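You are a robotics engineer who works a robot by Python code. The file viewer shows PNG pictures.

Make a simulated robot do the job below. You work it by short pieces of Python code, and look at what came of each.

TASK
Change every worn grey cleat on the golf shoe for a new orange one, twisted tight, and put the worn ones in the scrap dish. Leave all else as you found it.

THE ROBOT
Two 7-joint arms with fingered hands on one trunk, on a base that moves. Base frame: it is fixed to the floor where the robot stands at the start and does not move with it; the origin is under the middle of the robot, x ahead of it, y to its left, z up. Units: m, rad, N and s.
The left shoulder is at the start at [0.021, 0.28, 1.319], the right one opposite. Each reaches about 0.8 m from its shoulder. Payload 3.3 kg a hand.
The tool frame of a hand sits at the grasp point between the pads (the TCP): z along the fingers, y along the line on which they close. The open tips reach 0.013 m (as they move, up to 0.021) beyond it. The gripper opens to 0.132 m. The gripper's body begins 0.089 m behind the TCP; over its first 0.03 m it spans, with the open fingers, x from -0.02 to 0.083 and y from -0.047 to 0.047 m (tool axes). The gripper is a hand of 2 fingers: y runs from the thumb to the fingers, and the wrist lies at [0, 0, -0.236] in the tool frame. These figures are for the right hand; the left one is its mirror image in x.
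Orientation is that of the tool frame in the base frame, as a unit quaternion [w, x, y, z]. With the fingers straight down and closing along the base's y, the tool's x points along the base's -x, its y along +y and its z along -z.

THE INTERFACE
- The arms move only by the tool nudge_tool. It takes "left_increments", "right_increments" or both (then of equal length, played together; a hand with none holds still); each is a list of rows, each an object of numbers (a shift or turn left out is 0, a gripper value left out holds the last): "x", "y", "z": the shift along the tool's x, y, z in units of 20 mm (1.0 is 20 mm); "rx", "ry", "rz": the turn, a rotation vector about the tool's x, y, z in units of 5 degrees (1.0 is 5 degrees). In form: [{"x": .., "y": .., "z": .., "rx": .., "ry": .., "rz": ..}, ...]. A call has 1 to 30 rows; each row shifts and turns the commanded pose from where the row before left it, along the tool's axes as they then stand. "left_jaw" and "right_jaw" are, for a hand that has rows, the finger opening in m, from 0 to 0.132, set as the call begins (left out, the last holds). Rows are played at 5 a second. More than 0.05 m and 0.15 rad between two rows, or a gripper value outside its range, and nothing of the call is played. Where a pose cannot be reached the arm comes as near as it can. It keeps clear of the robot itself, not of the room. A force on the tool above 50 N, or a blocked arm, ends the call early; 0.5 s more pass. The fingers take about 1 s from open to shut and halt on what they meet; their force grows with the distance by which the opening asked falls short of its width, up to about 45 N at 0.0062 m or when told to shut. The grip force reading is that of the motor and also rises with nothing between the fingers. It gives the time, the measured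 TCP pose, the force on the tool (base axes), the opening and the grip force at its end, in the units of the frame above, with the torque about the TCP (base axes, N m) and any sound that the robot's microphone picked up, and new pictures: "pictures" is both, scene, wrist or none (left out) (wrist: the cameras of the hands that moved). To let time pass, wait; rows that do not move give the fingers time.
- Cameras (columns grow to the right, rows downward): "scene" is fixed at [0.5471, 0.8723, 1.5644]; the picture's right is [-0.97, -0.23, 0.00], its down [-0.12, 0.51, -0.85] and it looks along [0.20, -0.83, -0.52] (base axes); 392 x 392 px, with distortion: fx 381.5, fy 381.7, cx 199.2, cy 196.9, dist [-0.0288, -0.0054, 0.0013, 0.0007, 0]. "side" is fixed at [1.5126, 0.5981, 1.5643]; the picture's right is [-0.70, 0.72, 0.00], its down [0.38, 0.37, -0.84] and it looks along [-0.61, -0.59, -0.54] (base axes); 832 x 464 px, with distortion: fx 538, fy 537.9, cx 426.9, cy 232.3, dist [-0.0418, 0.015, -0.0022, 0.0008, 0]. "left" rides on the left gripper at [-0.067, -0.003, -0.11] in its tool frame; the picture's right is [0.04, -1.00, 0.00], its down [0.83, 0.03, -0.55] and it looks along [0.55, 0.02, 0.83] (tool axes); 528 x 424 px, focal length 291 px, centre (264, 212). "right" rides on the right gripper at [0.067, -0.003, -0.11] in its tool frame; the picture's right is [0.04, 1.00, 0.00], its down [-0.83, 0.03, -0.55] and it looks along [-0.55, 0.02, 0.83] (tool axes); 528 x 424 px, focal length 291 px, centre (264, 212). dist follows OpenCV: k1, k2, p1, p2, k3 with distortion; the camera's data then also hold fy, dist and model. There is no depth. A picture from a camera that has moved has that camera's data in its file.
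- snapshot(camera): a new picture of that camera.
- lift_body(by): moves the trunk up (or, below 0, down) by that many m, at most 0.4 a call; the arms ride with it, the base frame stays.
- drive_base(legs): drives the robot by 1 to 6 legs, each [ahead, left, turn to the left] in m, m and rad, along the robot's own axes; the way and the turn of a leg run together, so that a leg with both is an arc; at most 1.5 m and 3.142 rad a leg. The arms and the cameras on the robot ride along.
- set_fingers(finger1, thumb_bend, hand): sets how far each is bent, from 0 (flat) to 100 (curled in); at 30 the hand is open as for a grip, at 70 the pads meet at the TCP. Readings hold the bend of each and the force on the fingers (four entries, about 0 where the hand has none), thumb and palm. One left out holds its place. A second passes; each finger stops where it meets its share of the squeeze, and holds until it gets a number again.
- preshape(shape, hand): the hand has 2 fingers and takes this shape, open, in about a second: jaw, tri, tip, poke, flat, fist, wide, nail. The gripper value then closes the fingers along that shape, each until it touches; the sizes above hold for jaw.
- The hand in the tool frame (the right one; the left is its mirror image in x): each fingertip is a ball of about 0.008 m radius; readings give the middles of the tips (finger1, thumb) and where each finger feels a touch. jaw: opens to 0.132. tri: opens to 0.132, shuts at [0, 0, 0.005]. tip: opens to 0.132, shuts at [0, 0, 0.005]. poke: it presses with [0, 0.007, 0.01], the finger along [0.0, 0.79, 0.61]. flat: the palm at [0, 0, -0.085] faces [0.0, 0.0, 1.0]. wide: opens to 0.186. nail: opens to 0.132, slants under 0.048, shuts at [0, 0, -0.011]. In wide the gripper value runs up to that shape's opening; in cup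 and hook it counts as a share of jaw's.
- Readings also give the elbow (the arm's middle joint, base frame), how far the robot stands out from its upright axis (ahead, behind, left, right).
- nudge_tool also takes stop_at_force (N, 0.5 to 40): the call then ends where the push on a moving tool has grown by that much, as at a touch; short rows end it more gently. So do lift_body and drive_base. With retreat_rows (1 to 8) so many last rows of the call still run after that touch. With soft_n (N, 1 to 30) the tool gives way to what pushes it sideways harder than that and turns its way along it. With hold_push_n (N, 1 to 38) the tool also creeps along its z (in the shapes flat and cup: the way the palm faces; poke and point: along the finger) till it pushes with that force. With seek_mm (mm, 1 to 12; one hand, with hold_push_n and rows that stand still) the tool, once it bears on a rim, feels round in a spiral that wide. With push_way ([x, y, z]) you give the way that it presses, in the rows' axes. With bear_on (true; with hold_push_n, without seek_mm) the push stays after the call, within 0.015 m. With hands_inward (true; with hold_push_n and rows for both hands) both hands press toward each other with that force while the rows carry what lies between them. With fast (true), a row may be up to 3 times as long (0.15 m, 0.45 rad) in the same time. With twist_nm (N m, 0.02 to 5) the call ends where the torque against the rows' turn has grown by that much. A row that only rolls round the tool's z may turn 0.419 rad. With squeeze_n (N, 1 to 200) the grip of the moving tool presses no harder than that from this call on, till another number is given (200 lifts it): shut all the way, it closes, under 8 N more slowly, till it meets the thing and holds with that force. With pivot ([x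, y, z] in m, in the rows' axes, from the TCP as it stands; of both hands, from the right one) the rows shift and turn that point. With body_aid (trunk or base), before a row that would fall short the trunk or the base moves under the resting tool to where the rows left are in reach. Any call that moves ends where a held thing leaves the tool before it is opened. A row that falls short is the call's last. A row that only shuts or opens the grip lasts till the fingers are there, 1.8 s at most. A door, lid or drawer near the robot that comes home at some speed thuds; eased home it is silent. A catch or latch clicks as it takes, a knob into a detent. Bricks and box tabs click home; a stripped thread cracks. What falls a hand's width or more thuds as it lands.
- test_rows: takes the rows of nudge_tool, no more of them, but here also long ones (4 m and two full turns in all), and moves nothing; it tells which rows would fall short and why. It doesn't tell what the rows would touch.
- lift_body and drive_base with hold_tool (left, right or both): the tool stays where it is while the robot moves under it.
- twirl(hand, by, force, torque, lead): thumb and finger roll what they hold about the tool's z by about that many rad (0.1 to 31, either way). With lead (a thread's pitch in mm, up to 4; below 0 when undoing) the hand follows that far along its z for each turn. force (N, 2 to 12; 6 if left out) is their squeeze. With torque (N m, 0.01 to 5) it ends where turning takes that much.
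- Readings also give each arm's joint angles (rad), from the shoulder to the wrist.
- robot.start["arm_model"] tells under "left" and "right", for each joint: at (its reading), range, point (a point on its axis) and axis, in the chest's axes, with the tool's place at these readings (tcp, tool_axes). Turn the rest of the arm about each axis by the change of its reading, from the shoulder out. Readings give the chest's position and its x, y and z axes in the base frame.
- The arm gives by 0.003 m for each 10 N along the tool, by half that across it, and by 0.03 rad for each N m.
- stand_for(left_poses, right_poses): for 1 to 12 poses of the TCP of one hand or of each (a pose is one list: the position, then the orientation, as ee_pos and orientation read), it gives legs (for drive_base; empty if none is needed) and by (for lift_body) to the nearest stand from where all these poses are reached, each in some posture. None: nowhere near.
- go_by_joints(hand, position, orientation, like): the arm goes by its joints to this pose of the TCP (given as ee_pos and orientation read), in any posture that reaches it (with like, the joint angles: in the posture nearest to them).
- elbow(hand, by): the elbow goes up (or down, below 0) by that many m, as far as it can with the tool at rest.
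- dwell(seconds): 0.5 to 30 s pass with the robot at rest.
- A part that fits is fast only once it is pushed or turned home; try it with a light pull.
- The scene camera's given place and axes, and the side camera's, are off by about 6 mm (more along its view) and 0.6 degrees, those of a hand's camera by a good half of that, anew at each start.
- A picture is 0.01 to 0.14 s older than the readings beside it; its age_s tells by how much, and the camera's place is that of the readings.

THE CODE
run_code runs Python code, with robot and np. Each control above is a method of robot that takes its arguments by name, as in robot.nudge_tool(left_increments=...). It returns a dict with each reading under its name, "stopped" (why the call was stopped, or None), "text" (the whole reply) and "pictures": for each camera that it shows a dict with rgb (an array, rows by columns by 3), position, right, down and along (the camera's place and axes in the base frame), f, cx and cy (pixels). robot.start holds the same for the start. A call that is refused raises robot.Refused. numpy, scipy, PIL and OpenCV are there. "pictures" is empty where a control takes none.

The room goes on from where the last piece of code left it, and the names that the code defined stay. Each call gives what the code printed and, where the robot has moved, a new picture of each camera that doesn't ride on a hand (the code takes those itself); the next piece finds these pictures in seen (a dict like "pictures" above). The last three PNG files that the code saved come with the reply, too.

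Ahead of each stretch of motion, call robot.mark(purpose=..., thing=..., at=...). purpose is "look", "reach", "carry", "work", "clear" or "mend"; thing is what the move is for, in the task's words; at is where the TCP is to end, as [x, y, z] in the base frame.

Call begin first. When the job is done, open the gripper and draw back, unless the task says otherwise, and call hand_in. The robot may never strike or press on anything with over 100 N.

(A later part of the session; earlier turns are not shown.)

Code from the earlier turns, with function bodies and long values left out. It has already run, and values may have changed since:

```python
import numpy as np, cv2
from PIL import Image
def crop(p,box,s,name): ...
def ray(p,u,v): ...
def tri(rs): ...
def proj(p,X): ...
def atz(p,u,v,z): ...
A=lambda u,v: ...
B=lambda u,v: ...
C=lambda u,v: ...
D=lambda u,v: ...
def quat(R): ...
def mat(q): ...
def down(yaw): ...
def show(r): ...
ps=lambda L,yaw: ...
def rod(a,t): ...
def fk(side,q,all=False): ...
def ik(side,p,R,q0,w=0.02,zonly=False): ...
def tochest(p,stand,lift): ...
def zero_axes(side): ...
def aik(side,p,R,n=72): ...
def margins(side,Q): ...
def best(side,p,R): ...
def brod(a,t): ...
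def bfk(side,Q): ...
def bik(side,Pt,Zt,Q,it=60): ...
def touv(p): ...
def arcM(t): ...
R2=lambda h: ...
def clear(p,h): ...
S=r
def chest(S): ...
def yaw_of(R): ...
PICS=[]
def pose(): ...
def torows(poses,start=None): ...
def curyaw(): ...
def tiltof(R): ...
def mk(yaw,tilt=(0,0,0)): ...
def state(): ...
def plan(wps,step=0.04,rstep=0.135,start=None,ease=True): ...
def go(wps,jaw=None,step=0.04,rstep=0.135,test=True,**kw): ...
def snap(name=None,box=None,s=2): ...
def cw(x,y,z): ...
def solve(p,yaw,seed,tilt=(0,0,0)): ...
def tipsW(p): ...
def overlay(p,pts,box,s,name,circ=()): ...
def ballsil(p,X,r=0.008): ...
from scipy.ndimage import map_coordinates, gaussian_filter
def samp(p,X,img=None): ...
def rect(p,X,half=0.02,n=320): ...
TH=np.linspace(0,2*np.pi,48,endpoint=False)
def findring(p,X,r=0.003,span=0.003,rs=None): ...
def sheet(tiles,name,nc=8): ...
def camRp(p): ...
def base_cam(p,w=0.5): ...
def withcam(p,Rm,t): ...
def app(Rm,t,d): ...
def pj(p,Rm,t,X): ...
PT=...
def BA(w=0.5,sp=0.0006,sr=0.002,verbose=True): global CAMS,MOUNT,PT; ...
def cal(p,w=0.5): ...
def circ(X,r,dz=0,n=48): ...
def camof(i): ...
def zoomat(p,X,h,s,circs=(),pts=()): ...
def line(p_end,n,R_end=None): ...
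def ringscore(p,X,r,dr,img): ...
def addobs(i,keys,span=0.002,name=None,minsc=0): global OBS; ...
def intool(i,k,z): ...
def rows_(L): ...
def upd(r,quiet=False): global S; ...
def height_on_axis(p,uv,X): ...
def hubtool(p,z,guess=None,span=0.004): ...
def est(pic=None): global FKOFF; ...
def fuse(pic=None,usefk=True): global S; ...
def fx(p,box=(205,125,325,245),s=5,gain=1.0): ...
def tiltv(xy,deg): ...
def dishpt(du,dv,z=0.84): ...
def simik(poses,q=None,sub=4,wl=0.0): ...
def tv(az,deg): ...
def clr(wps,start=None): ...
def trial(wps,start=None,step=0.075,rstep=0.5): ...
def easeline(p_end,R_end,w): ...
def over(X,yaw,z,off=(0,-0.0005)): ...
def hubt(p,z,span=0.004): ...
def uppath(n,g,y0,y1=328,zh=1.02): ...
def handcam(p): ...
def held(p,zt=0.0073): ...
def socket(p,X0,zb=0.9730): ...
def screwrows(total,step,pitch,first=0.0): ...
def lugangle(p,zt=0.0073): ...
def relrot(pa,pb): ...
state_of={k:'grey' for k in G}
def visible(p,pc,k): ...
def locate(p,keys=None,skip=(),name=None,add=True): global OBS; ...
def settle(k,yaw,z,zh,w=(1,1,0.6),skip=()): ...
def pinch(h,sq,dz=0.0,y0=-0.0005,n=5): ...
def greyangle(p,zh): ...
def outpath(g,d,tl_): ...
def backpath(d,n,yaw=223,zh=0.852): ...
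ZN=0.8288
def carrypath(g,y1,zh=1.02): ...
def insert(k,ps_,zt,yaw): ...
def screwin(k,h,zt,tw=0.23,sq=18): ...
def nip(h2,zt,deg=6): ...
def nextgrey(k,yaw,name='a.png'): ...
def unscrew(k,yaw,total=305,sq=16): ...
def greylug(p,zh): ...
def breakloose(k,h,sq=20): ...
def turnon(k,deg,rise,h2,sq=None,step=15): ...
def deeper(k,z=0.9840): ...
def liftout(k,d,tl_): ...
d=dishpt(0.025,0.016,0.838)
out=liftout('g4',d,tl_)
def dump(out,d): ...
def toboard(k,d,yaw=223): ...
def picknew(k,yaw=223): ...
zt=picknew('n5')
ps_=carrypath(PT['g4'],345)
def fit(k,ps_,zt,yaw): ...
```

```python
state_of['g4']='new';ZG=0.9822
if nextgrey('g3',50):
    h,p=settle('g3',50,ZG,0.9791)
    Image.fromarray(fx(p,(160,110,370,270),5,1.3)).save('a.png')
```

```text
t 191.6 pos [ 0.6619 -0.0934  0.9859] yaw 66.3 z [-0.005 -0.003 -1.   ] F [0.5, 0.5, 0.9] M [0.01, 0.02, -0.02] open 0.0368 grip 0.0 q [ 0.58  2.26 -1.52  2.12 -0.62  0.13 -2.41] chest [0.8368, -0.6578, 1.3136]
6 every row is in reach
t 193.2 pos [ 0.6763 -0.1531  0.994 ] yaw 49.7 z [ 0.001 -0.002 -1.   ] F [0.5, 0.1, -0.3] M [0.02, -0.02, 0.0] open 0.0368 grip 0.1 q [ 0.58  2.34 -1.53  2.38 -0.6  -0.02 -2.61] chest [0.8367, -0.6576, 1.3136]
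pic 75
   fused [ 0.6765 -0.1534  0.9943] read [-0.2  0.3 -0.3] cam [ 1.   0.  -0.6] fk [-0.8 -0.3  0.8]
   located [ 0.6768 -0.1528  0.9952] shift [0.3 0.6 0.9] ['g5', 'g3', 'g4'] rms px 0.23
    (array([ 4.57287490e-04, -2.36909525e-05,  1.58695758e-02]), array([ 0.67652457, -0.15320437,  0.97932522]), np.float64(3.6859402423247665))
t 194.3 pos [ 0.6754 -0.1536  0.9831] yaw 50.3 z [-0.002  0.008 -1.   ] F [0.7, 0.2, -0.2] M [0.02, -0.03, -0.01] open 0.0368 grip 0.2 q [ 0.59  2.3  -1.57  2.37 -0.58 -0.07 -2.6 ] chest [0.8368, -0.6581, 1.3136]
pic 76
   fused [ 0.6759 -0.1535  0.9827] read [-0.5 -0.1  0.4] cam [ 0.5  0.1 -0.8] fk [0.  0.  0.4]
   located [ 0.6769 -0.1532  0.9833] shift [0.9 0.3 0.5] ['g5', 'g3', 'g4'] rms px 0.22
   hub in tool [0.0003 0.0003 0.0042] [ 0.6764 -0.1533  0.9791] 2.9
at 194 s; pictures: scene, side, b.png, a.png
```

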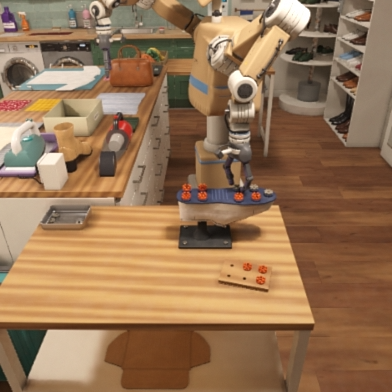

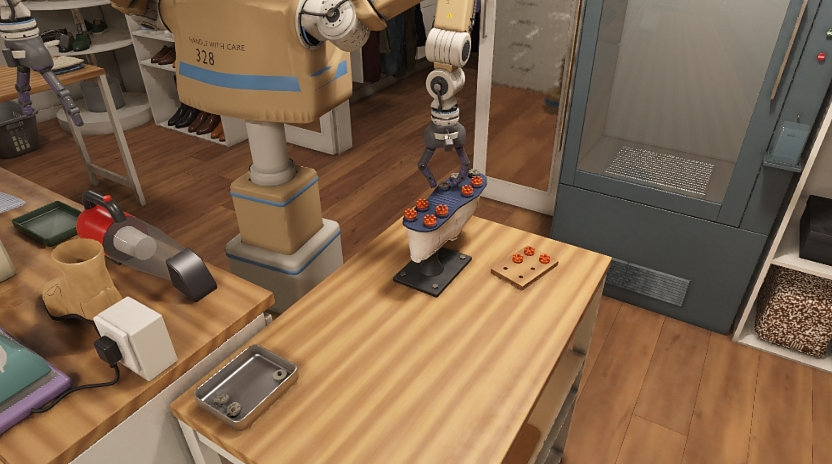

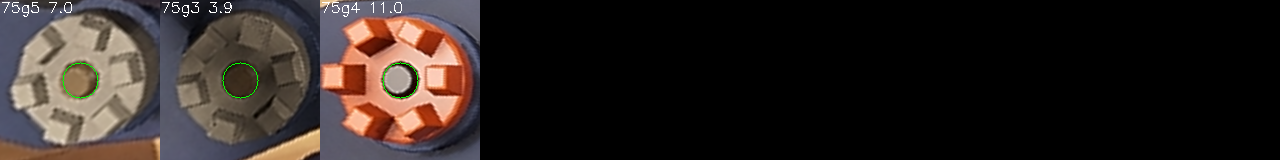

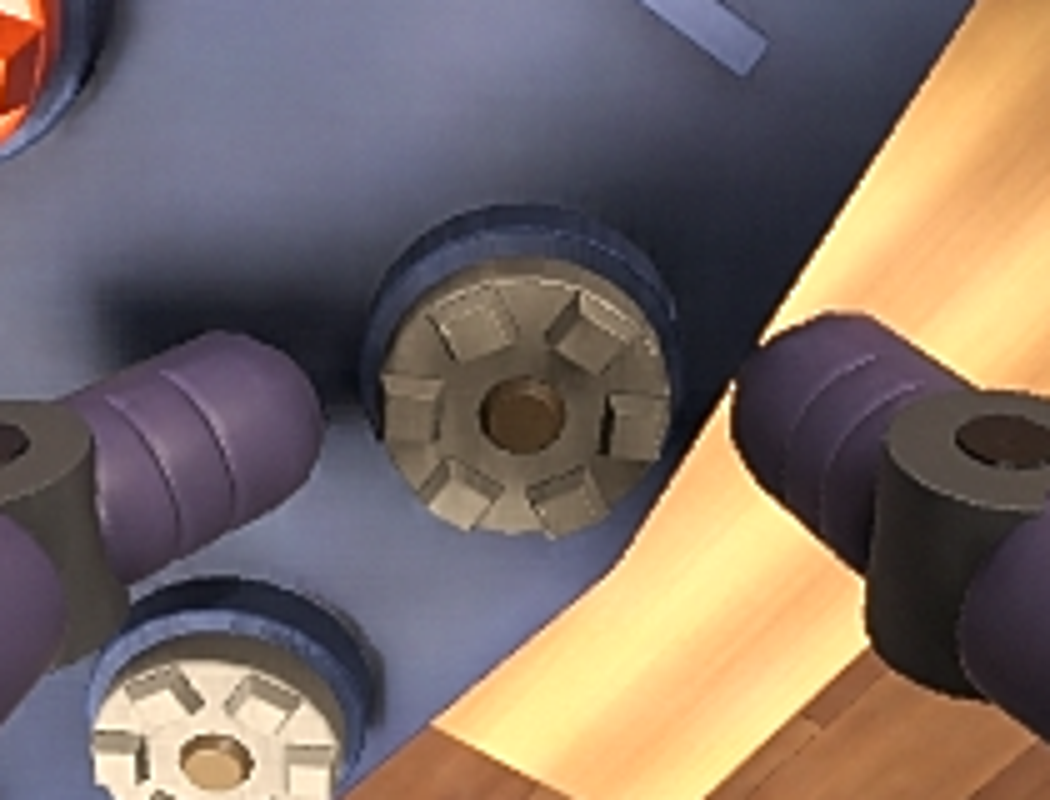

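```python
def breakloose(k,h,sq=20,dz=0.0,deg=60):
    g=PT[k];pinch(h,sq,dz=dz,y0=-0.0002)
    fuse();p=PICS[-1];h,t0=greylug(p,0.9791);print('   hub',h.round(4));ims=[fx(p,(205,140,325,240),4,1.3)]
    if S['left_grip_force']<0.75*sq: print('grip fell');Image.fromarray(ims[0]).save('a.png');return None
    robot.mark(purpose='work',thing='worn grey cleat: unscrew it',at=[float(g[0]),float(g[1]),0.9855])
    upd(robot.nudge_tool(left_increments=screwrows(-deg,12,0.0),pivot=[0.0,float(h[1]),0]))
    fuse();p=PICS[-1];h2,t1=greylug(p,0.9793);print('   hub',h2.round(4));ims.append(fx(p,(205,140,325,240),4,1.3))
    Image.fromarray(np.hstack(ims)).save('a.png');Image.fromarray(np.hstack([t0,t1])).save('b.png');return h2
h2=breakloose('g3',h,dz=0.0009,deg=54)
```

```text
t 195.6 pos [ 0.6759 -0.1539  0.9811] yaw 50.3 z [-0.003  0.005 -1.   ] F [-0.3, 0.3, -0.2] M [0.01, -0.01, 0.04] open 0.0231 grip 20.4 q [ 0.59  2.3  -1.58  2.37 -0.58 -0.07 -2.6 ] chest [0.8369, -0.658, 1.3136]
   touch [[-0.0004, 0.0115, 0.0052], [0.0011, -0.0132, 0.0034]] tips [[0.0002, 0.017, 0.004], [0.0006, -0.0176, 0.004]] ff 16.8 17.0
pic 77
   fused [ 0.6755 -0.1536  0.9815] read [ 0.4 -0.3 -0.4] cam [-0.2  0.4 -0.2] fk [-0.2 -0.1  0.6]
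   hub [ 0.     -0.0003  0.0024]
t 197.2 pos [ 0.6758 -0.1473  0.9829] yaw 103.4 z [-0.001  0.018 -1.   ] F [-0.2, 12.8, 4.7] M [0.19, 0.06, -0.36] open 0.0215 grip 19.7 q [ 0.59  2.31 -1.57  2.37 -0.58 -0.07 -1.68] chest [0.8374, -0.6535, 1.3122]
   touch [[0.0047, 0.0132, 0.0131], [0.0006, -0.0117, 0.005]] tips [[-0.0009, 0.0158, 0.0045], [0.0005, -0.0151, 0.002]] ff 19.3 15.9
pic 78
   fused [ 0.6753 -0.1471  0.9829] read [ 0.5 -0.2  0. ] cam [ 0.3 -1.   0.7] fk [-0.8  1.3 -0.7]
   hub [0.003  0.0023 0.0035]
at 197 s; pictures: scene, side, a.png, b.png
```

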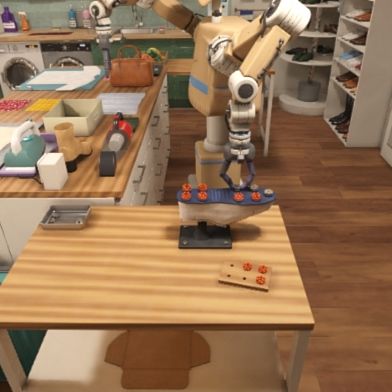

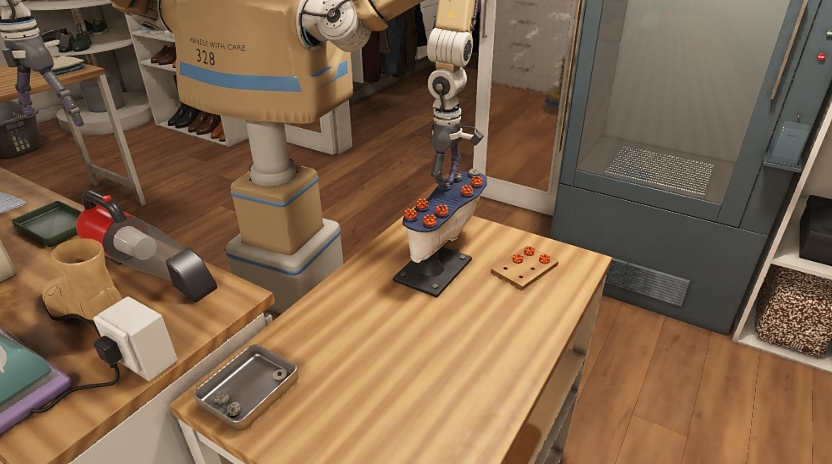

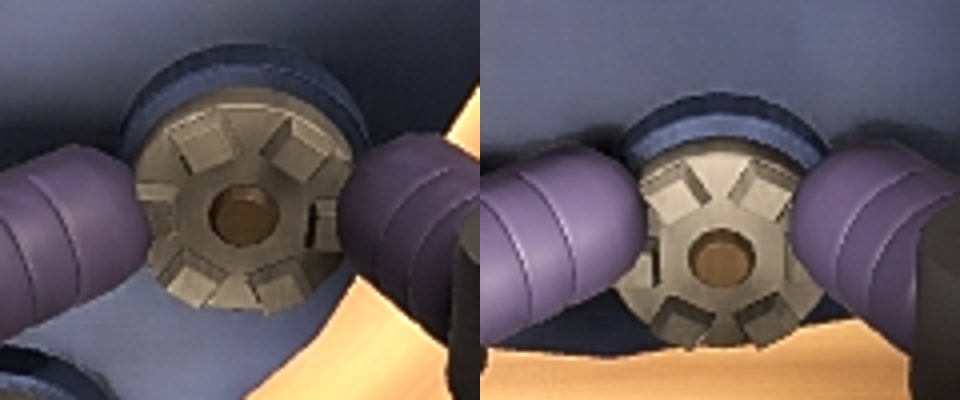

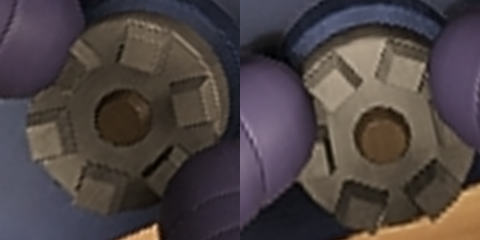

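```python
def knuckles(p):
    g=gaussian_filter(p['rgb'].astype(float).mean(2),0.7);out=[]
    for x0 in(np.arange(160,190,0.25),np.arange(330,355,0.25)):
        best=(-1e9,)
        for y in np.arange(194,202,0.5):
            c=np.cos(TH)[None];s=np.sin(TH)[None]
            a=map_coordinates(g,[y+3.9*s+0*x0[:,None],x0[:,None]+8.2*c],order=1);b=map_coordinates(g,[y+6.0*s+0*x0[:,None],x0[:,None]+10.5*c],order=1)
            sc=np.sqrt(abs(b-a)).mean(1);best=max(best,(sc.max(),x0[sc.argmax()],y))
        out.append(best[1:])
    return out
for i,note in[(26,'new on board 8.7N'),(27,'new free 8.7'),(29,'new 9.5'),(30,'new 15.2'),(31,'new 20'),(53,'new 18.5'),(74,'new 21'),(21,'grey free 9.5'),(67,'grey free 10'),(66,'grey raised low 10.2'),(18,'grey raised .9842 7.8'),(6,'grey .984 15.5'),(10,'grey .9835 7.7'),(11,'grey .9852 3.4'),(35,'grey .984 11.3'),(36,'.985 13.7'),(57,'.985 12.5'),(61,'.9815 18.2'),(62,'17.4'),(63,'.985 17'),(77,'.9815 17'),(78,'now')]:
    (a,ya),(b,yb)=knuckles(PICS[i]);print(i,note,a,b,'sep',b-a,ya,yb)
Image.fromarray(np.hstack([fx(PICS[i],(150,140,380,250),3,1.3) for i in(77,78)])).save('a.png')
```

```text
26 new on board 8.7N 160.0 338.5 sep 178.5 200.5 198.5
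27 new free 8.7 171.0 338.0 sep 167.0 194.0 196.5
29 new 9.5 172.5 337.5 sep 165.0 197.5 198.0
30 new 15.2 173.0 337.25 sep 164.25 197.5 198.0
31 new 20 174.75 336.25 sep 161.5 197.5 198.0
53 new 18.5 161.25 337.0 sep 175.75 200.0 197.5
74 new 21 165.25 340.5 sep 175.25 198.5 198.0
21 grey free 9.5 173.0 341.0 sep 168.0 194.0 196.5
67 grey free 10 173.75 341.0 sep 167.25 197.5 198.0
66 grey raised low 10.2 174.0 341.0 sep 167.0 197.5 197.5
18 grey raised .9842 7.8 174.75 342.75 sep 168.0 197.5 197.0
6 grey .984 15.5 175.0 338.5 sep 163.5 197.5 198.0
10 grey .9835 7.7 175.25 342.25 sep 167.0 197.5 198.0
11 grey .9852 3.4 176.0 343.25 sep 167.25 197.5 197.0
35 grey .984 11.3 168.5 341.25 sep 172.75 195.0 198.0
36 .985 13.7 175.5 337.5 sep 162.0 198.0 198.0
57 .985 12.5 168.75 339.5 sep 170.75 195.0 198.0
61 .9815 18.2 163.0 342.25 sep 179.25 199.5 198.0
62 17.4 179.5 339.0 sep 159.5 197.0 198.0
63 .985 17 180.25 339.0 sep 158.75 197.0 199.0
77 .9815 17 175.0 343.0 sep 168.0 197.5 198.5
78 now 179.25 338.5 sep 159.25 197.5 199.0
at 197 s; pictures: a.png
```

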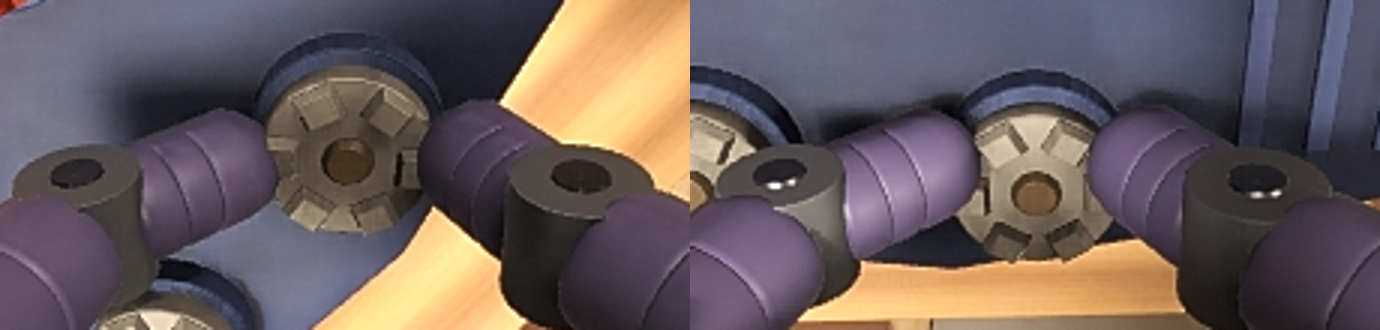

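```python
ZG=0.9838;g=PT['g3']
robot.mark(purpose='mend',thing='worn grey cleat: centre the pinch again, a little higher',at=[float(g[0]),float(g[1]),ZG])
upd(robot.nudge_tool(left_increments=rows_([(0,0,0,0),(0,0,0,0),(0,0,0,0),(0,0,-0.001,10),(0,0,-0.001,22),(0,0,0,22)]),left_jaw=0.034))
fuse();p=PICS[-1];h,X,sc=hubt(p,0.9791);print(h.round(4),X.round(4));Image.fromarray(fx(p,(160,110,370,270),5,1.3)).save('a.png')
```

```text
t 200.2 pos [ 0.6758 -0.1534  0.9842] yaw 50.0 z [ 0.002  0.005 -1.   ] F [0.9, 0.2, 0.1] M [-0.03, 0.01, -0.01] open 0.0348 grip 0.1 q [ 0.56  2.31 -1.57  2.37 -0.55 -0.06 -2.61] chest [0.8372, -0.6555, 1.3135]
pic 79
   fused [ 0.6752 -0.1532  0.9841] read [ 0.6 -0.2  0.1] cam [ 0.1 -1.4 -0.2] fk [-0.7  1.6  0.2]
[-0.0005 -0.0001  0.005 ] [ 0.6756 -0.1528  0.9791]
at 200 s; pictures: scene, side, a.png
```

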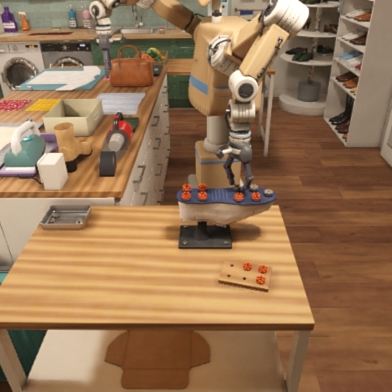

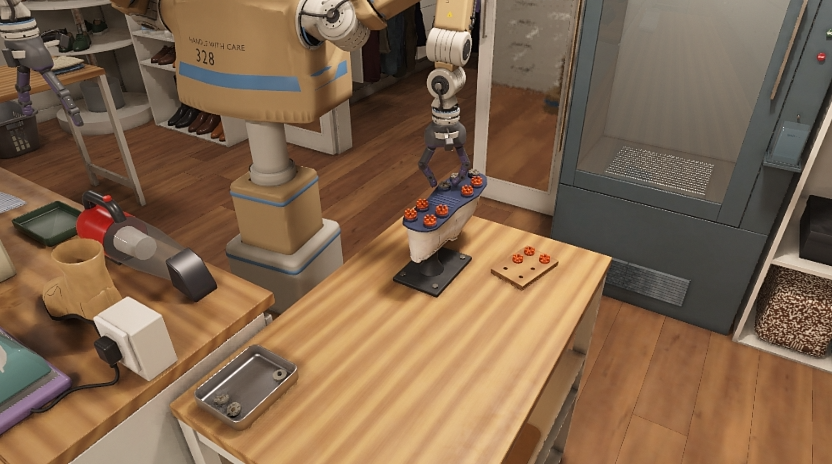

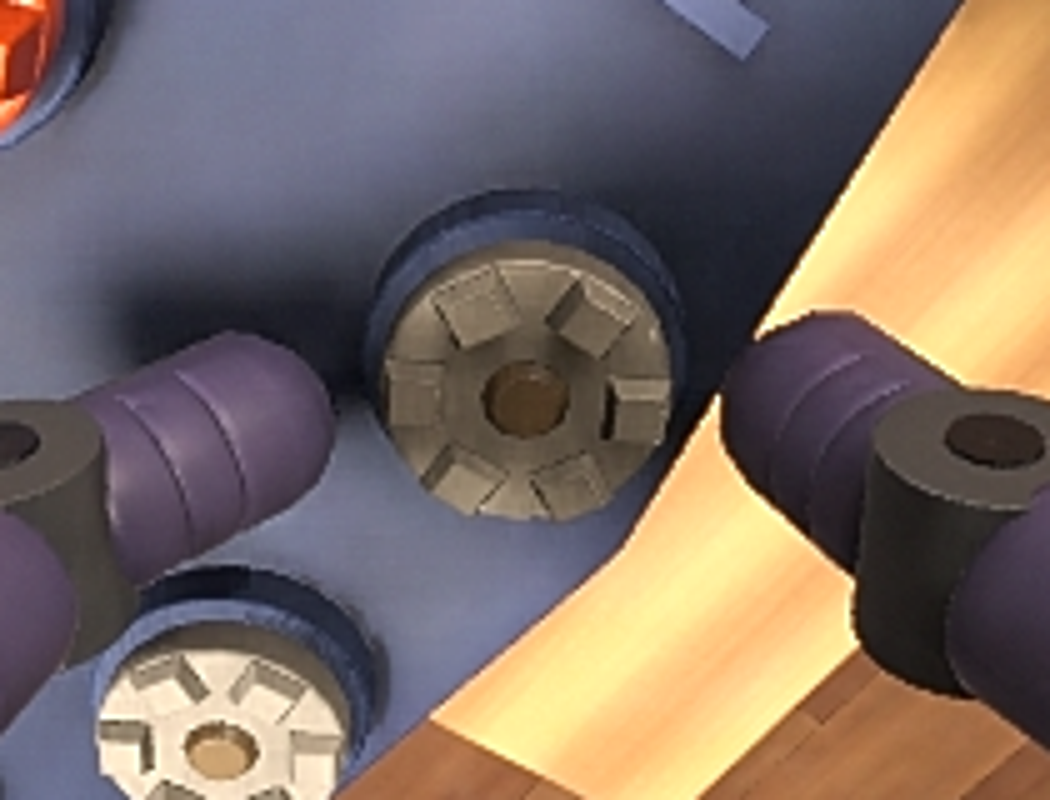

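```python
def breakloose(k,h,sq=22,dz=0.0,deg=26,push=6):
    g=PT[k];pinch(h,sq,dz=dz,y0=-0.0002,n=6)
    fuse();p=PICS[-1];h,t0=greylug(p,0.9791);print('   hub',h.round(4));ims=[fx(p,(205,140,325,240),4,1.3)]
    if S['left_grip_force']<0.75*sq: print('grip fell');Image.fromarray(ims[0]).save('a.png');return None
    robot.mark(purpose='work',thing='worn grey cleat: unscrew it',at=[float(g[0]),float(g[1]),0.9855])
    upd(robot.nudge_tool(left_increments=rows_([(0,0,0,0)])+screwrows(-deg,6,0.0),pivot=[0.0,float(h[1]),0],hold_push_n=push))
    fuse();p=PICS[-1];h2,t1=greylug(p,0.9793);print('   hub',h2.round(4));ims.append(fx(p,(205,140,325,240),4,1.3))
    Image.fromarray(np.hstack(ims)).save('a.png');Image.fromarray(np.hstack([t0,t1])).save('b.png');return h2
h2=breakloose('g3',h,dz=0.0004)
```

```text
t 202.4 pos [ 0.6758 -0.1532  0.9839] yaw 50.2 z [ 0.003  0.004 -1.   ] F [0.7, -1.6, 1.4] M [-0.02, 0.02, 0.06] open 0.0224 grip 22.4 q [ 0.56  2.31 -1.57  2.37 -0.55 -0.06 -2.61] chest [0.8374, -0.6559, 1.3136]
   touch [[-0.0005, 0.0116, 0.0058], [0.0012, -0.0136, 0.0058]] tips [[-0.0001, 0.017, 0.0038], [0.0, -0.0177, 0.0043]] ff 16.6 18.1
pic 80
   fused [ 0.6755 -0.1527  0.9839] read [ 0.3 -0.5  0. ] cam [ 0.2 -1.1 -0.3] fk [-0.5  1.6  0.3]
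   hub [-0.0006 -0.0003  0.0048]
t 204.2 pos [ 0.676  -0.1535  0.9839] yaw 75.6 z [ 0.005  0.006 -1.   ] F [-0.6, -1.1, 7.6] M [0.01, 0.01, -0.12] open 0.0224 grip 21.8 q [ 0.56  2.31 -1.58  2.37 -0.54 -0.06 -2.17] chest [0.8376, -0.657, 1.3123]
   touch [[-0.0003, 0.0119, 0.0055], [0.0, -0.0123, 0.0058]] tips [[-0.0001, 0.017, 0.0038], [-0.0001, -0.017, 0.0037]] ff 18.9 19.7
pic 81
   fused [ 0.6757 -0.1535  0.9835] read [ 0.3 -0.   0.4] cam [-0.  -0.7  0.5] fk [-0.3  0.7 -0.9]
   hub [-0.0014 -0.0003  0.0042]
at 204 s; pictures: scene, side, a.png, b.png
```

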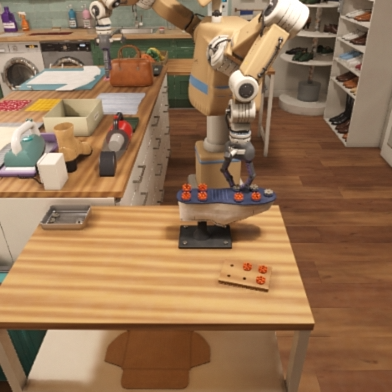

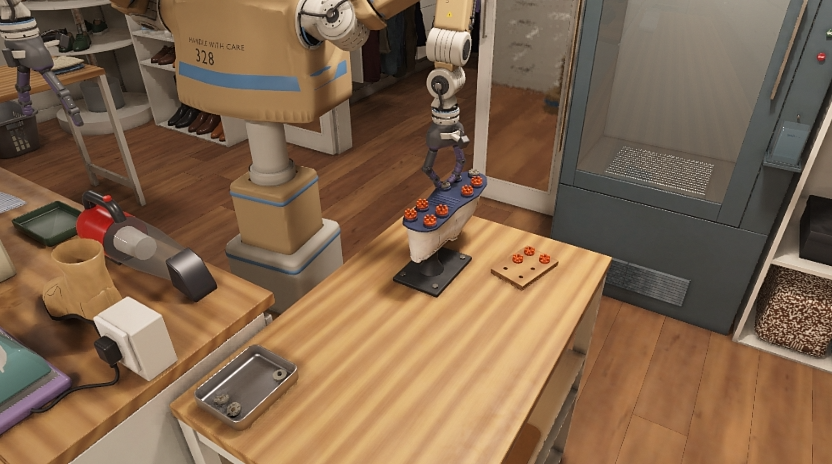

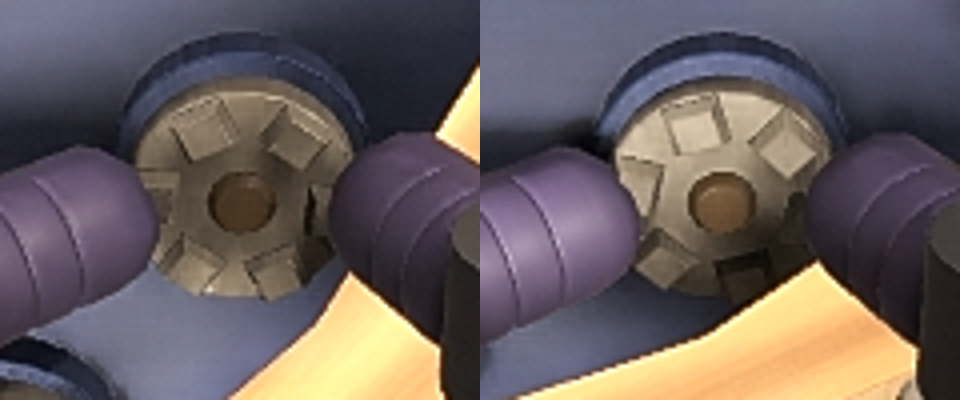

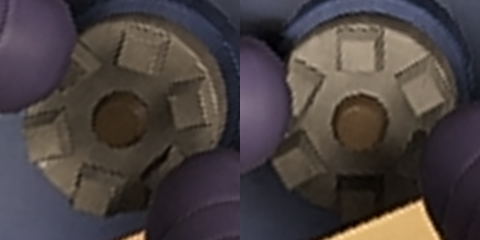

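```python
def finish_unscrew(k,h2,deg=276):
    a=fx(PICS[-1],(205,140,325,240),4,1.3)
    aa=[6,10,15];rest=deg-sum(aa)-10;n=int(np.ceil(rest/21));aa+=[rest/n]*n+[10]
    upd(robot.nudge_tool(left_increments=rows_([(0,0,-x/deg*0.0022,-x) for x in aa]),pivot=[0.0,float(h2[1]),0],squeeze_n=16))
    fuse();p=PICS[-1];h,X,sc=hubt(p,0.981);pc=handcam(p);zz=height_on_axis(pc,proj(pc,X)[0],PT[k])[0];print('   hub',h.round(4),'hub height',round(zz,4))
    Image.fromarray(np.hstack([a,fx(p,(205,140,325,240),4,1.3)])).save('a.png');return h
print(robot.test_rows(left_increments=screwrows(-276,20,0.0022))['text'].split('\n')[0])
h2=finish_unscrew('g3',h2)
```

```text
every row is in reach
t 207.8 pos [ 0.6756 -0.1536  0.9844] yaw 351.9 z [ 0.004  0.006 -1.   ] F [0.7, 0.5, 4.7] M [0.0, -0.01, 0.0] open 0.0223 grip 16.0 q [ 0.63  2.31 -1.58  2.37 -0.61 -0.06  2.66] chest [0.8376, -0.6581, 1.3139]
   touch [[0.0, 0.012, 0.006], [-0.0001, -0.0124, 0.0059]] tips [[-0.0001, 0.017, 0.0038], [-0.0001, -0.017, 0.0037]] ff 14.3 14.6
pic 82
   fused [ 0.6759 -0.1529  0.9853] read [-0.3 -0.7 -0.9] cam [0.2 0.2 0.4] fk [0.1 0.5 0.5]
   hub [-0.0009 -0.0003  0.0043] hub height 0.9809
at 208 s; pictures: scene, side, a.png
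```

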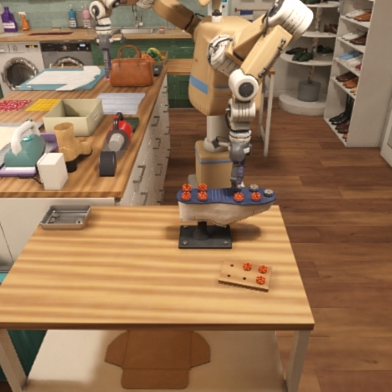

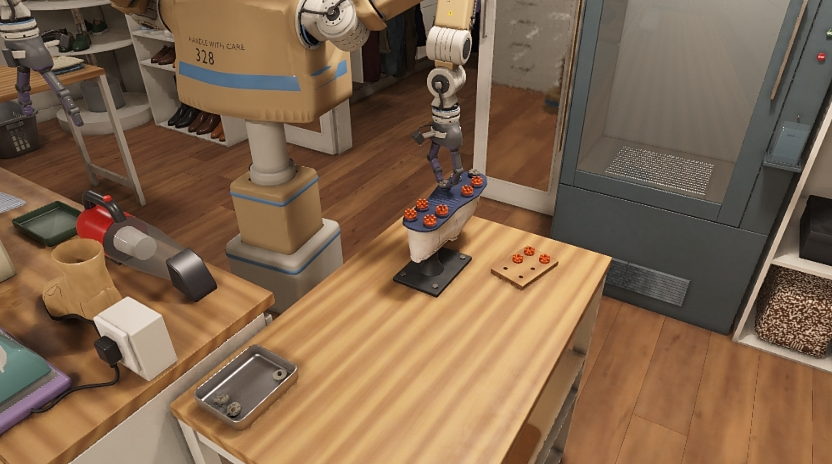

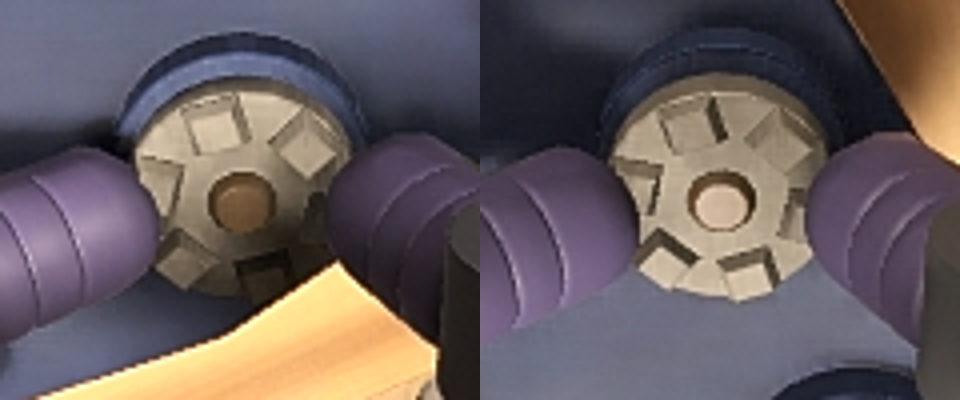

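```python
deeper('g3',z=0.9840)
d=dishpt(-0.005,-0.016,0.838);tl_=36
out=liftout('g3',d,tl_)
```

```text
t 209.9 pos [ 0.6754 -0.1533  0.9842] yaw 351.9 z [ 0.004  0.006 -1.   ] F [-0.1, -0.3, 0.0] M [-0.01, 0.02, 0.01] open 0.0332 grip 0.0 q [ 0.63  2.32 -1.58  2.37 -0.61 -0.06  2.65] chest [0.8364, -0.6571, 1.3128]
pic 83
   fused [ 0.6753 -0.1527  0.9848] read [ 0.1 -0.6 -0.6] cam [0.7 0.2 0.7] fk [-0.8  0.4 -0.1]
   located [ 0.6749 -0.1526  0.9852] shift [-0.3  0.   0.3] ['g5'] rms px 0.12
   hub [-0.0012 -0.0004  0.0038] height [0.9826 0.    ]
t 211.2 pos [ 0.6766 -0.1539  0.9823] yaw 351.9 z [ 0.004  0.006 -1.   ] F [-0.2, 0.9, -0.1] M [0.02, 0.0, 0.04] open 0.0204 grip 9.9 q [ 0.64  2.3  -1.59  2.37 -0.61 -0.07  2.66] chest [0.8364, -0.657, 1.3128]
   touch [[0.0004, 0.0133, 0.005], [-0.0003, -0.0135, 0.0043]] tips [[-0.0002, 0.018, 0.0053], [0.0003, -0.0177, 0.0048]] ff 9.5 9.1
pic 84
   fused [ 0.6763 -0.1538  0.9824] read [ 0.3 -0.1 -0.1] cam [ 0.3 -0.   0.8] fk [-0.7  0.1 -0.7]
   located [ 0.6763 -0.1536  0.9823] shift [ 0.   0.1 -0. ] ['g5'] rms px 0.03
t 212.9 pos [ 0.6767 -0.1545  1.0225] yaw 352.0 z [ 0.004  0.006 -1.   ] F [-0.4, 0.3, -0.9] M [-0.02, 0.03, 0.0] open 0.0203 grip 10.2 q [ 0.6   2.44 -1.46  2.42 -0.66  0.05  2.68] chest [0.8364, -0.6573, 1.3128]
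   touch [[0.0001, 0.0135, 0.0043], [-0.0002, -0.013, 0.0043]] tips [[-0.0002, 0.018, 0.0053], [0.0003, -0.0177, 0.0048]] ff 9.2 9.2
pic 85
   fused [ 0.6765 -0.1545  1.0221] read [0.2 0.  0.4] cam [ 0.7 -0.7  0.5] fk [-0.9  0.6 -0.9]
{'shoe': (0.014, 3), 'table': (0.013, 10), 'counter': (0.027, 2), 'box': (0.038, 2), 'vac': (0.112, 7), 'dish': (-0.012, 10)}
18 every row is in reach
22
at 213 s; pictures: scene, side, b.png, a.png
```

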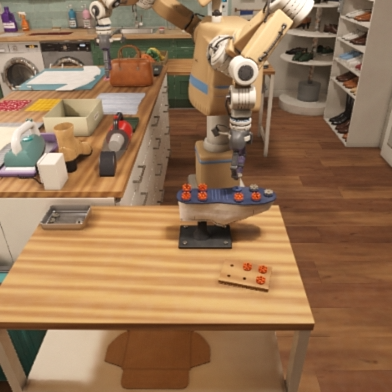

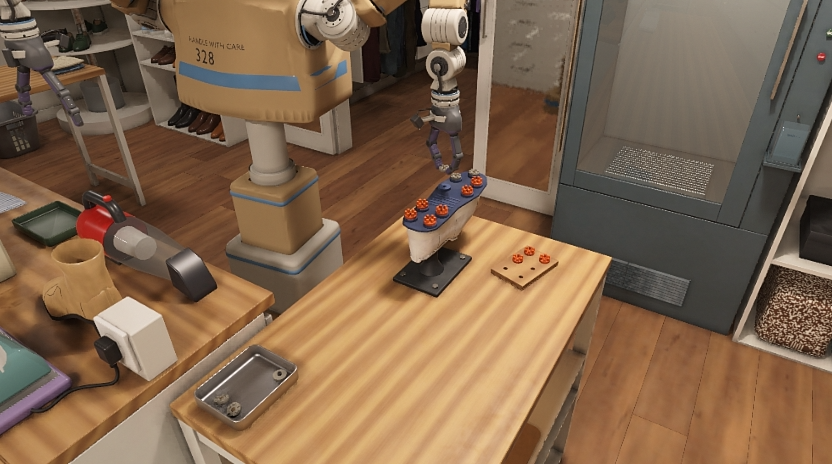

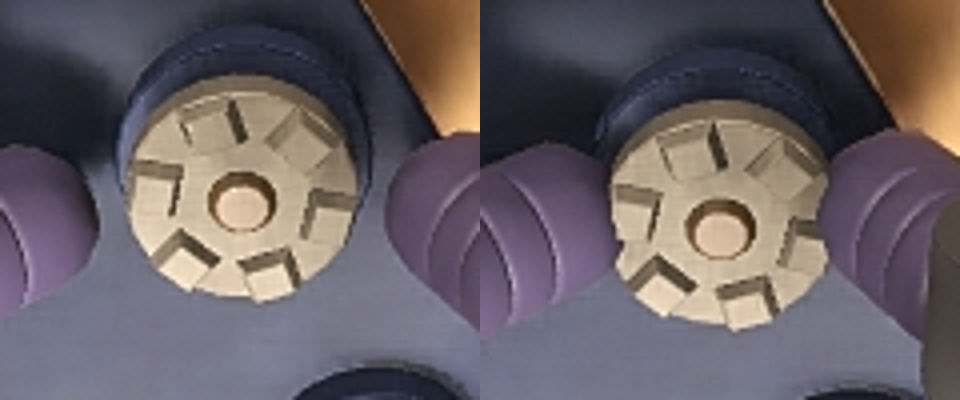

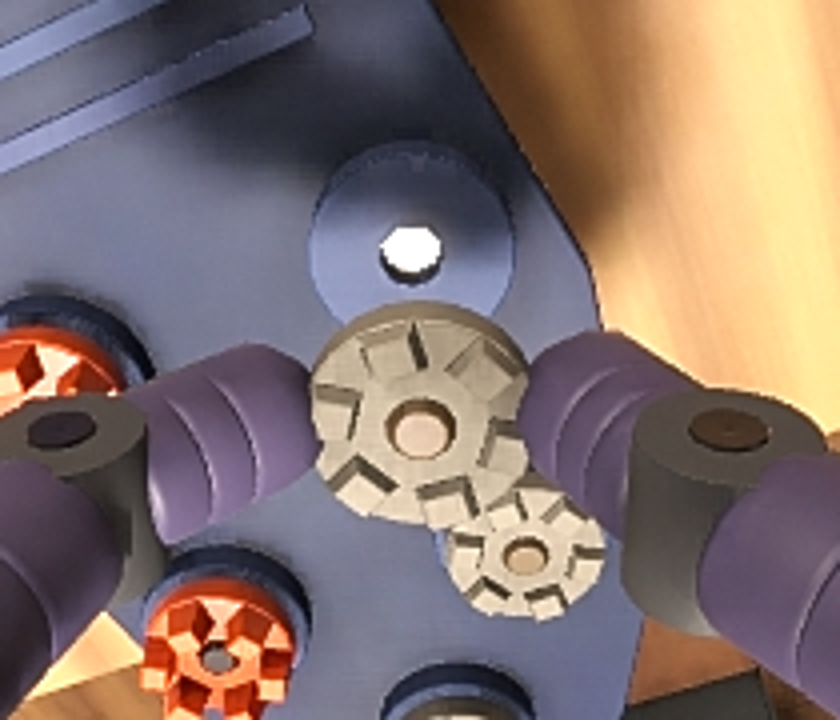

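```python
state_of['g3']='empty'
if dump(out,d): toboard('n2',d)
```

```text
t 217.7 pos [ 1.263  -0.1082  0.836 ] yaw 209.9 z [ 0.508  0.282 -0.814] F [-0.3, 0.2, -0.4] M [0.0, -0.02, -0.03] open 0.02 grip 9.7 q [ 0.87  0.51 -1.08  0.87 -0.49 -0.55 -0.12] chest [0.8392, -0.6564, 1.3144]
   touch [[0.0001, 0.0122, 0.0049], [-0.0002, -0.0139, 0.0048]] tips [[-0.0002, 0.018, 0.0053], [0.0003, -0.0177, 0.0048]] ff 9.2 9.2
t 218.7 pos [ 1.2634 -0.1078  0.8357] yaw 210.1 z [ 0.511  0.285 -0.811] F [0.3, -0.8, 0.4] M [0.0, 0.02, -0.01] open 0.0363 grip 0.0 q [ 0.87  0.5  -1.08  0.87 -0.48 -0.55 -0.12] chest [0.8391, -0.6563, 1.3144]
pic 86
{'shoe': (0.016, 5), 'table': (0.002, 10), 'counter': (0.032, 2), 'box': (0.042, 2), 'vac': (0.116, 6), 'dish': (-0.008, 10)}
11 every row is in reach
t 223.8 pos [0.6119 0.0293 0.8503] yaw 222.8 z [-0.002  0.006 -1.   ] F [-0.1, 0.4, 0.3] M [-0.02, 0.0, 0.02] open 0.0364 grip 0.2 q [-0.08  1.68 -1.4   1.21 -0.1   0.46  0.35] chest [0.8379, -0.6548, 1.3136]
pic 87
   fused [0.6115 0.0289 0.8505] read [ 0.4  0.4 -0.2] cam [-0.4 -0.4  0.2] fk [1.2 2.4 0.2]
   located [0.612  0.0294 0.8507] shift [0.5 0.5 0.2] ['n3', 'n6', 'n2'] rms px 0.16
    (array([-9.51627458e-05,  1.09224721e-03,  2.90269565e-02]), array([0.61264434, 0.02866858, 0.82166107]), np.float64(5.640727348633278))
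at 224 s; pictures: scene, side, c.png, a.png
```

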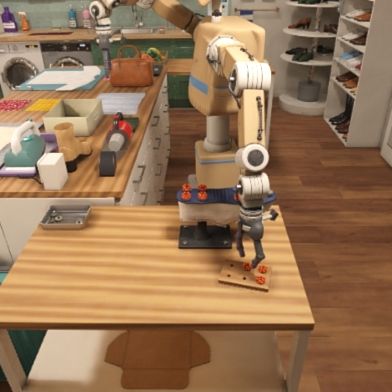

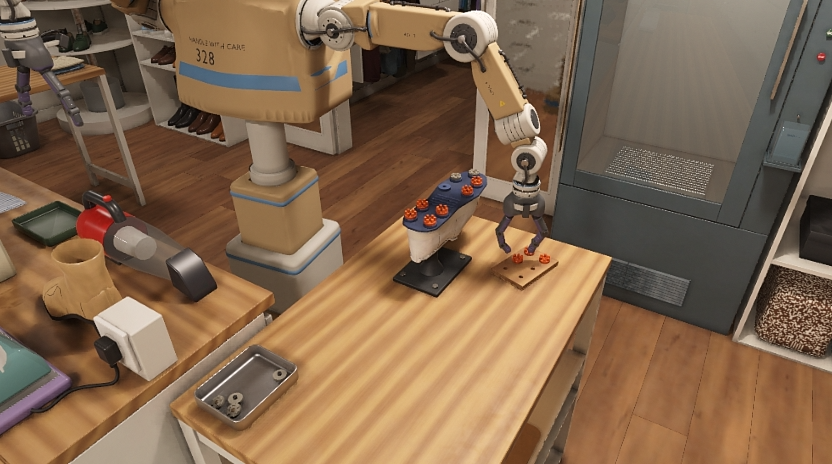

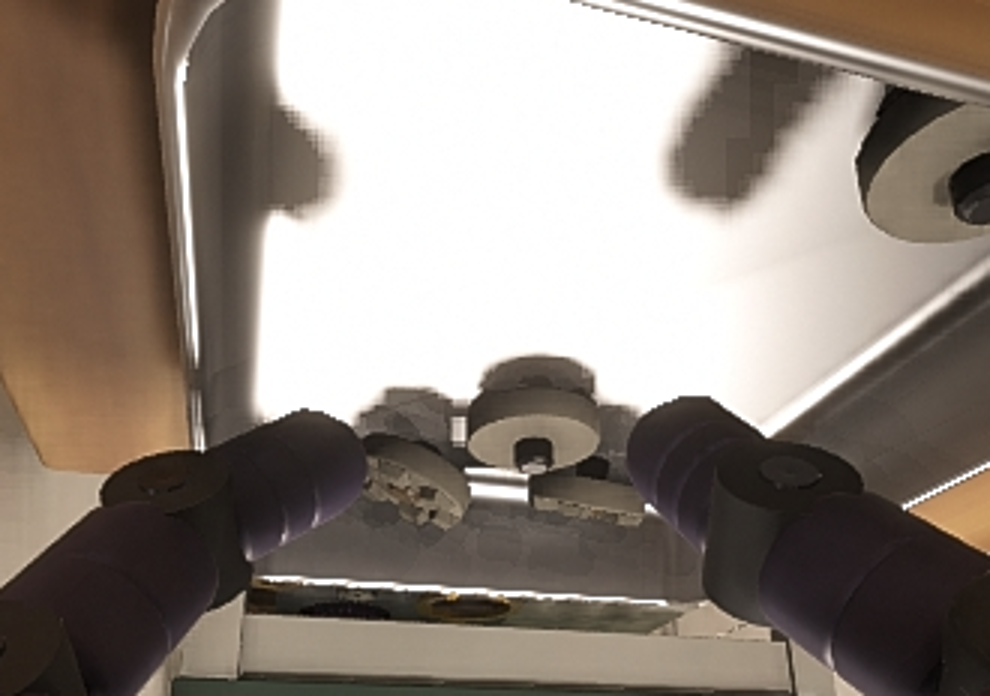

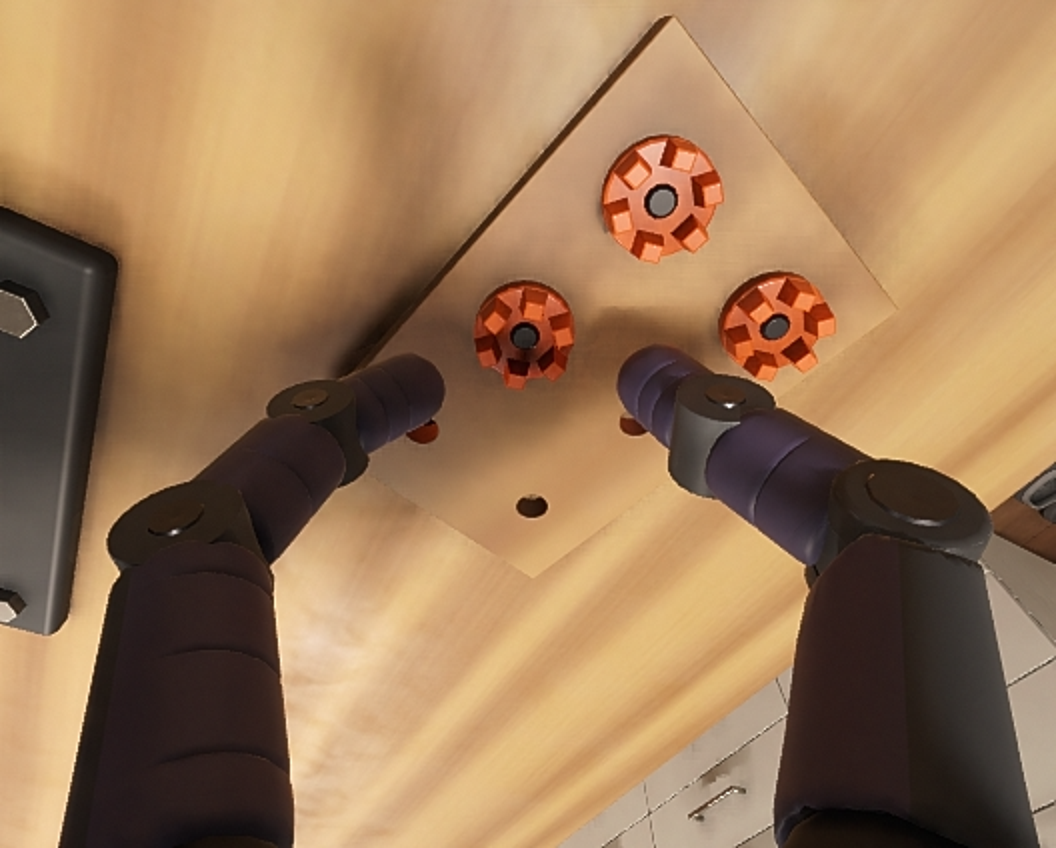

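```python
zt=picknew('n2')
def carrypath(g,y1,zh=1.02):
    p0,R0=pose();y0=state()[3];lift=[(p0+[0,0,z],R0) for z in(0.003,0.009,0.02)];st=state();st[2]+=0.02
    yy=max(p0[1],0.04)
    w=[[p0[0]+0.1*(g[0]-p0[0]),yy,0.95,y0+0.15*(y1-y0)],[p0[0]+0.5*(g[0]-p0[0]),0.6*yy+0.4*g[1],1.033,y0+0.6*(y1-y0)],[g[0],g[1],zh,y1]]
    clr(w[:2],st);ps_=lift+plan(w,step=0.03,rstep=0.145,start=st);print(len(ps_),robot.test_rows(left_increments=torows(ps_))['text'].split('\n')[0]);return ps_
ps_=carrypath(PT['g3'],345)
```

```text
t 225.0 pos [0.6137 0.0274 0.829 ] yaw 223.3 z [ 0.    -0.006 -1.   ] F [-0.2, -0.2, 2.1] M [-0.07, -0.04, 0.0] open 0.0366 grip 0.1 q [-0.07  1.59 -1.37  1.12 -0.14  0.47  0.32] chest [0.8378, -0.6549, 1.3136]
   touch [[0.0008, 0.0252, 0.0151], None] tips [[-0.0002, 0.0269, 0.005], [-0.0003, -0.0267, 0.0048]] ff 2.2 0.0
pic 88
   fused [0.6139 0.0277 0.8288] read [-0.2 -0.3  0.2] cam [ 0.2  0.3 -0.2] fk [-0.1  1.2 -1. ]
   located [0.6139 0.0278 0.8287] shift [-0.1  0.2 -0.1] ['n3', 'n2'] rms px 0.11
   hub in tool [-0.0003 -0.0013  0.0071] [0.6127 0.0286 0.8216] 4.6
t 226.2 pos [0.6113 0.0288 0.8295] yaw 223.2 z [-0.    -0.004 -1.   ] F [0.7, -0.2, 0.1] M [0.0, 0.01, 0.04] open 0.0204 grip 10.0 q [-0.07  1.59 -1.37  1.11 -0.13  0.48  0.32] chest [0.8377, -0.6547, 1.3136]
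   touch [[0.0001, 0.0129, 0.0053], [0.0003, -0.0114, 0.005]] tips [[0.0006, 0.0184, 0.0045], [-0.0004, -0.0181, 0.0041]] ff 8.8 8.8
pic 89
   fused [0.6122 0.0295 0.829 ] read [-0.9 -0.7  0.5] cam [ 0.9  0.7 -0.5] fk [ 1.   1.5 -1.1]
   located [0.6124 0.0288 0.8288] shift [ 0.3 -0.6 -0.2] ['n3'] rms px 0.1
zt 0.0072 (array([0.0002208 , 0.00026324, 0.00720609]), np.float64(4.151700903775422))
{'shoe': (0.035, 10), 'table': (0.029, 10), 'counter': (0.498, 2), 'box': (0.63, 5), 'vac': (0.523, 5), 'dish': (0.524, 2)}
20 every row is in reach
at 226 s; pictures: scene, side, b.png
```

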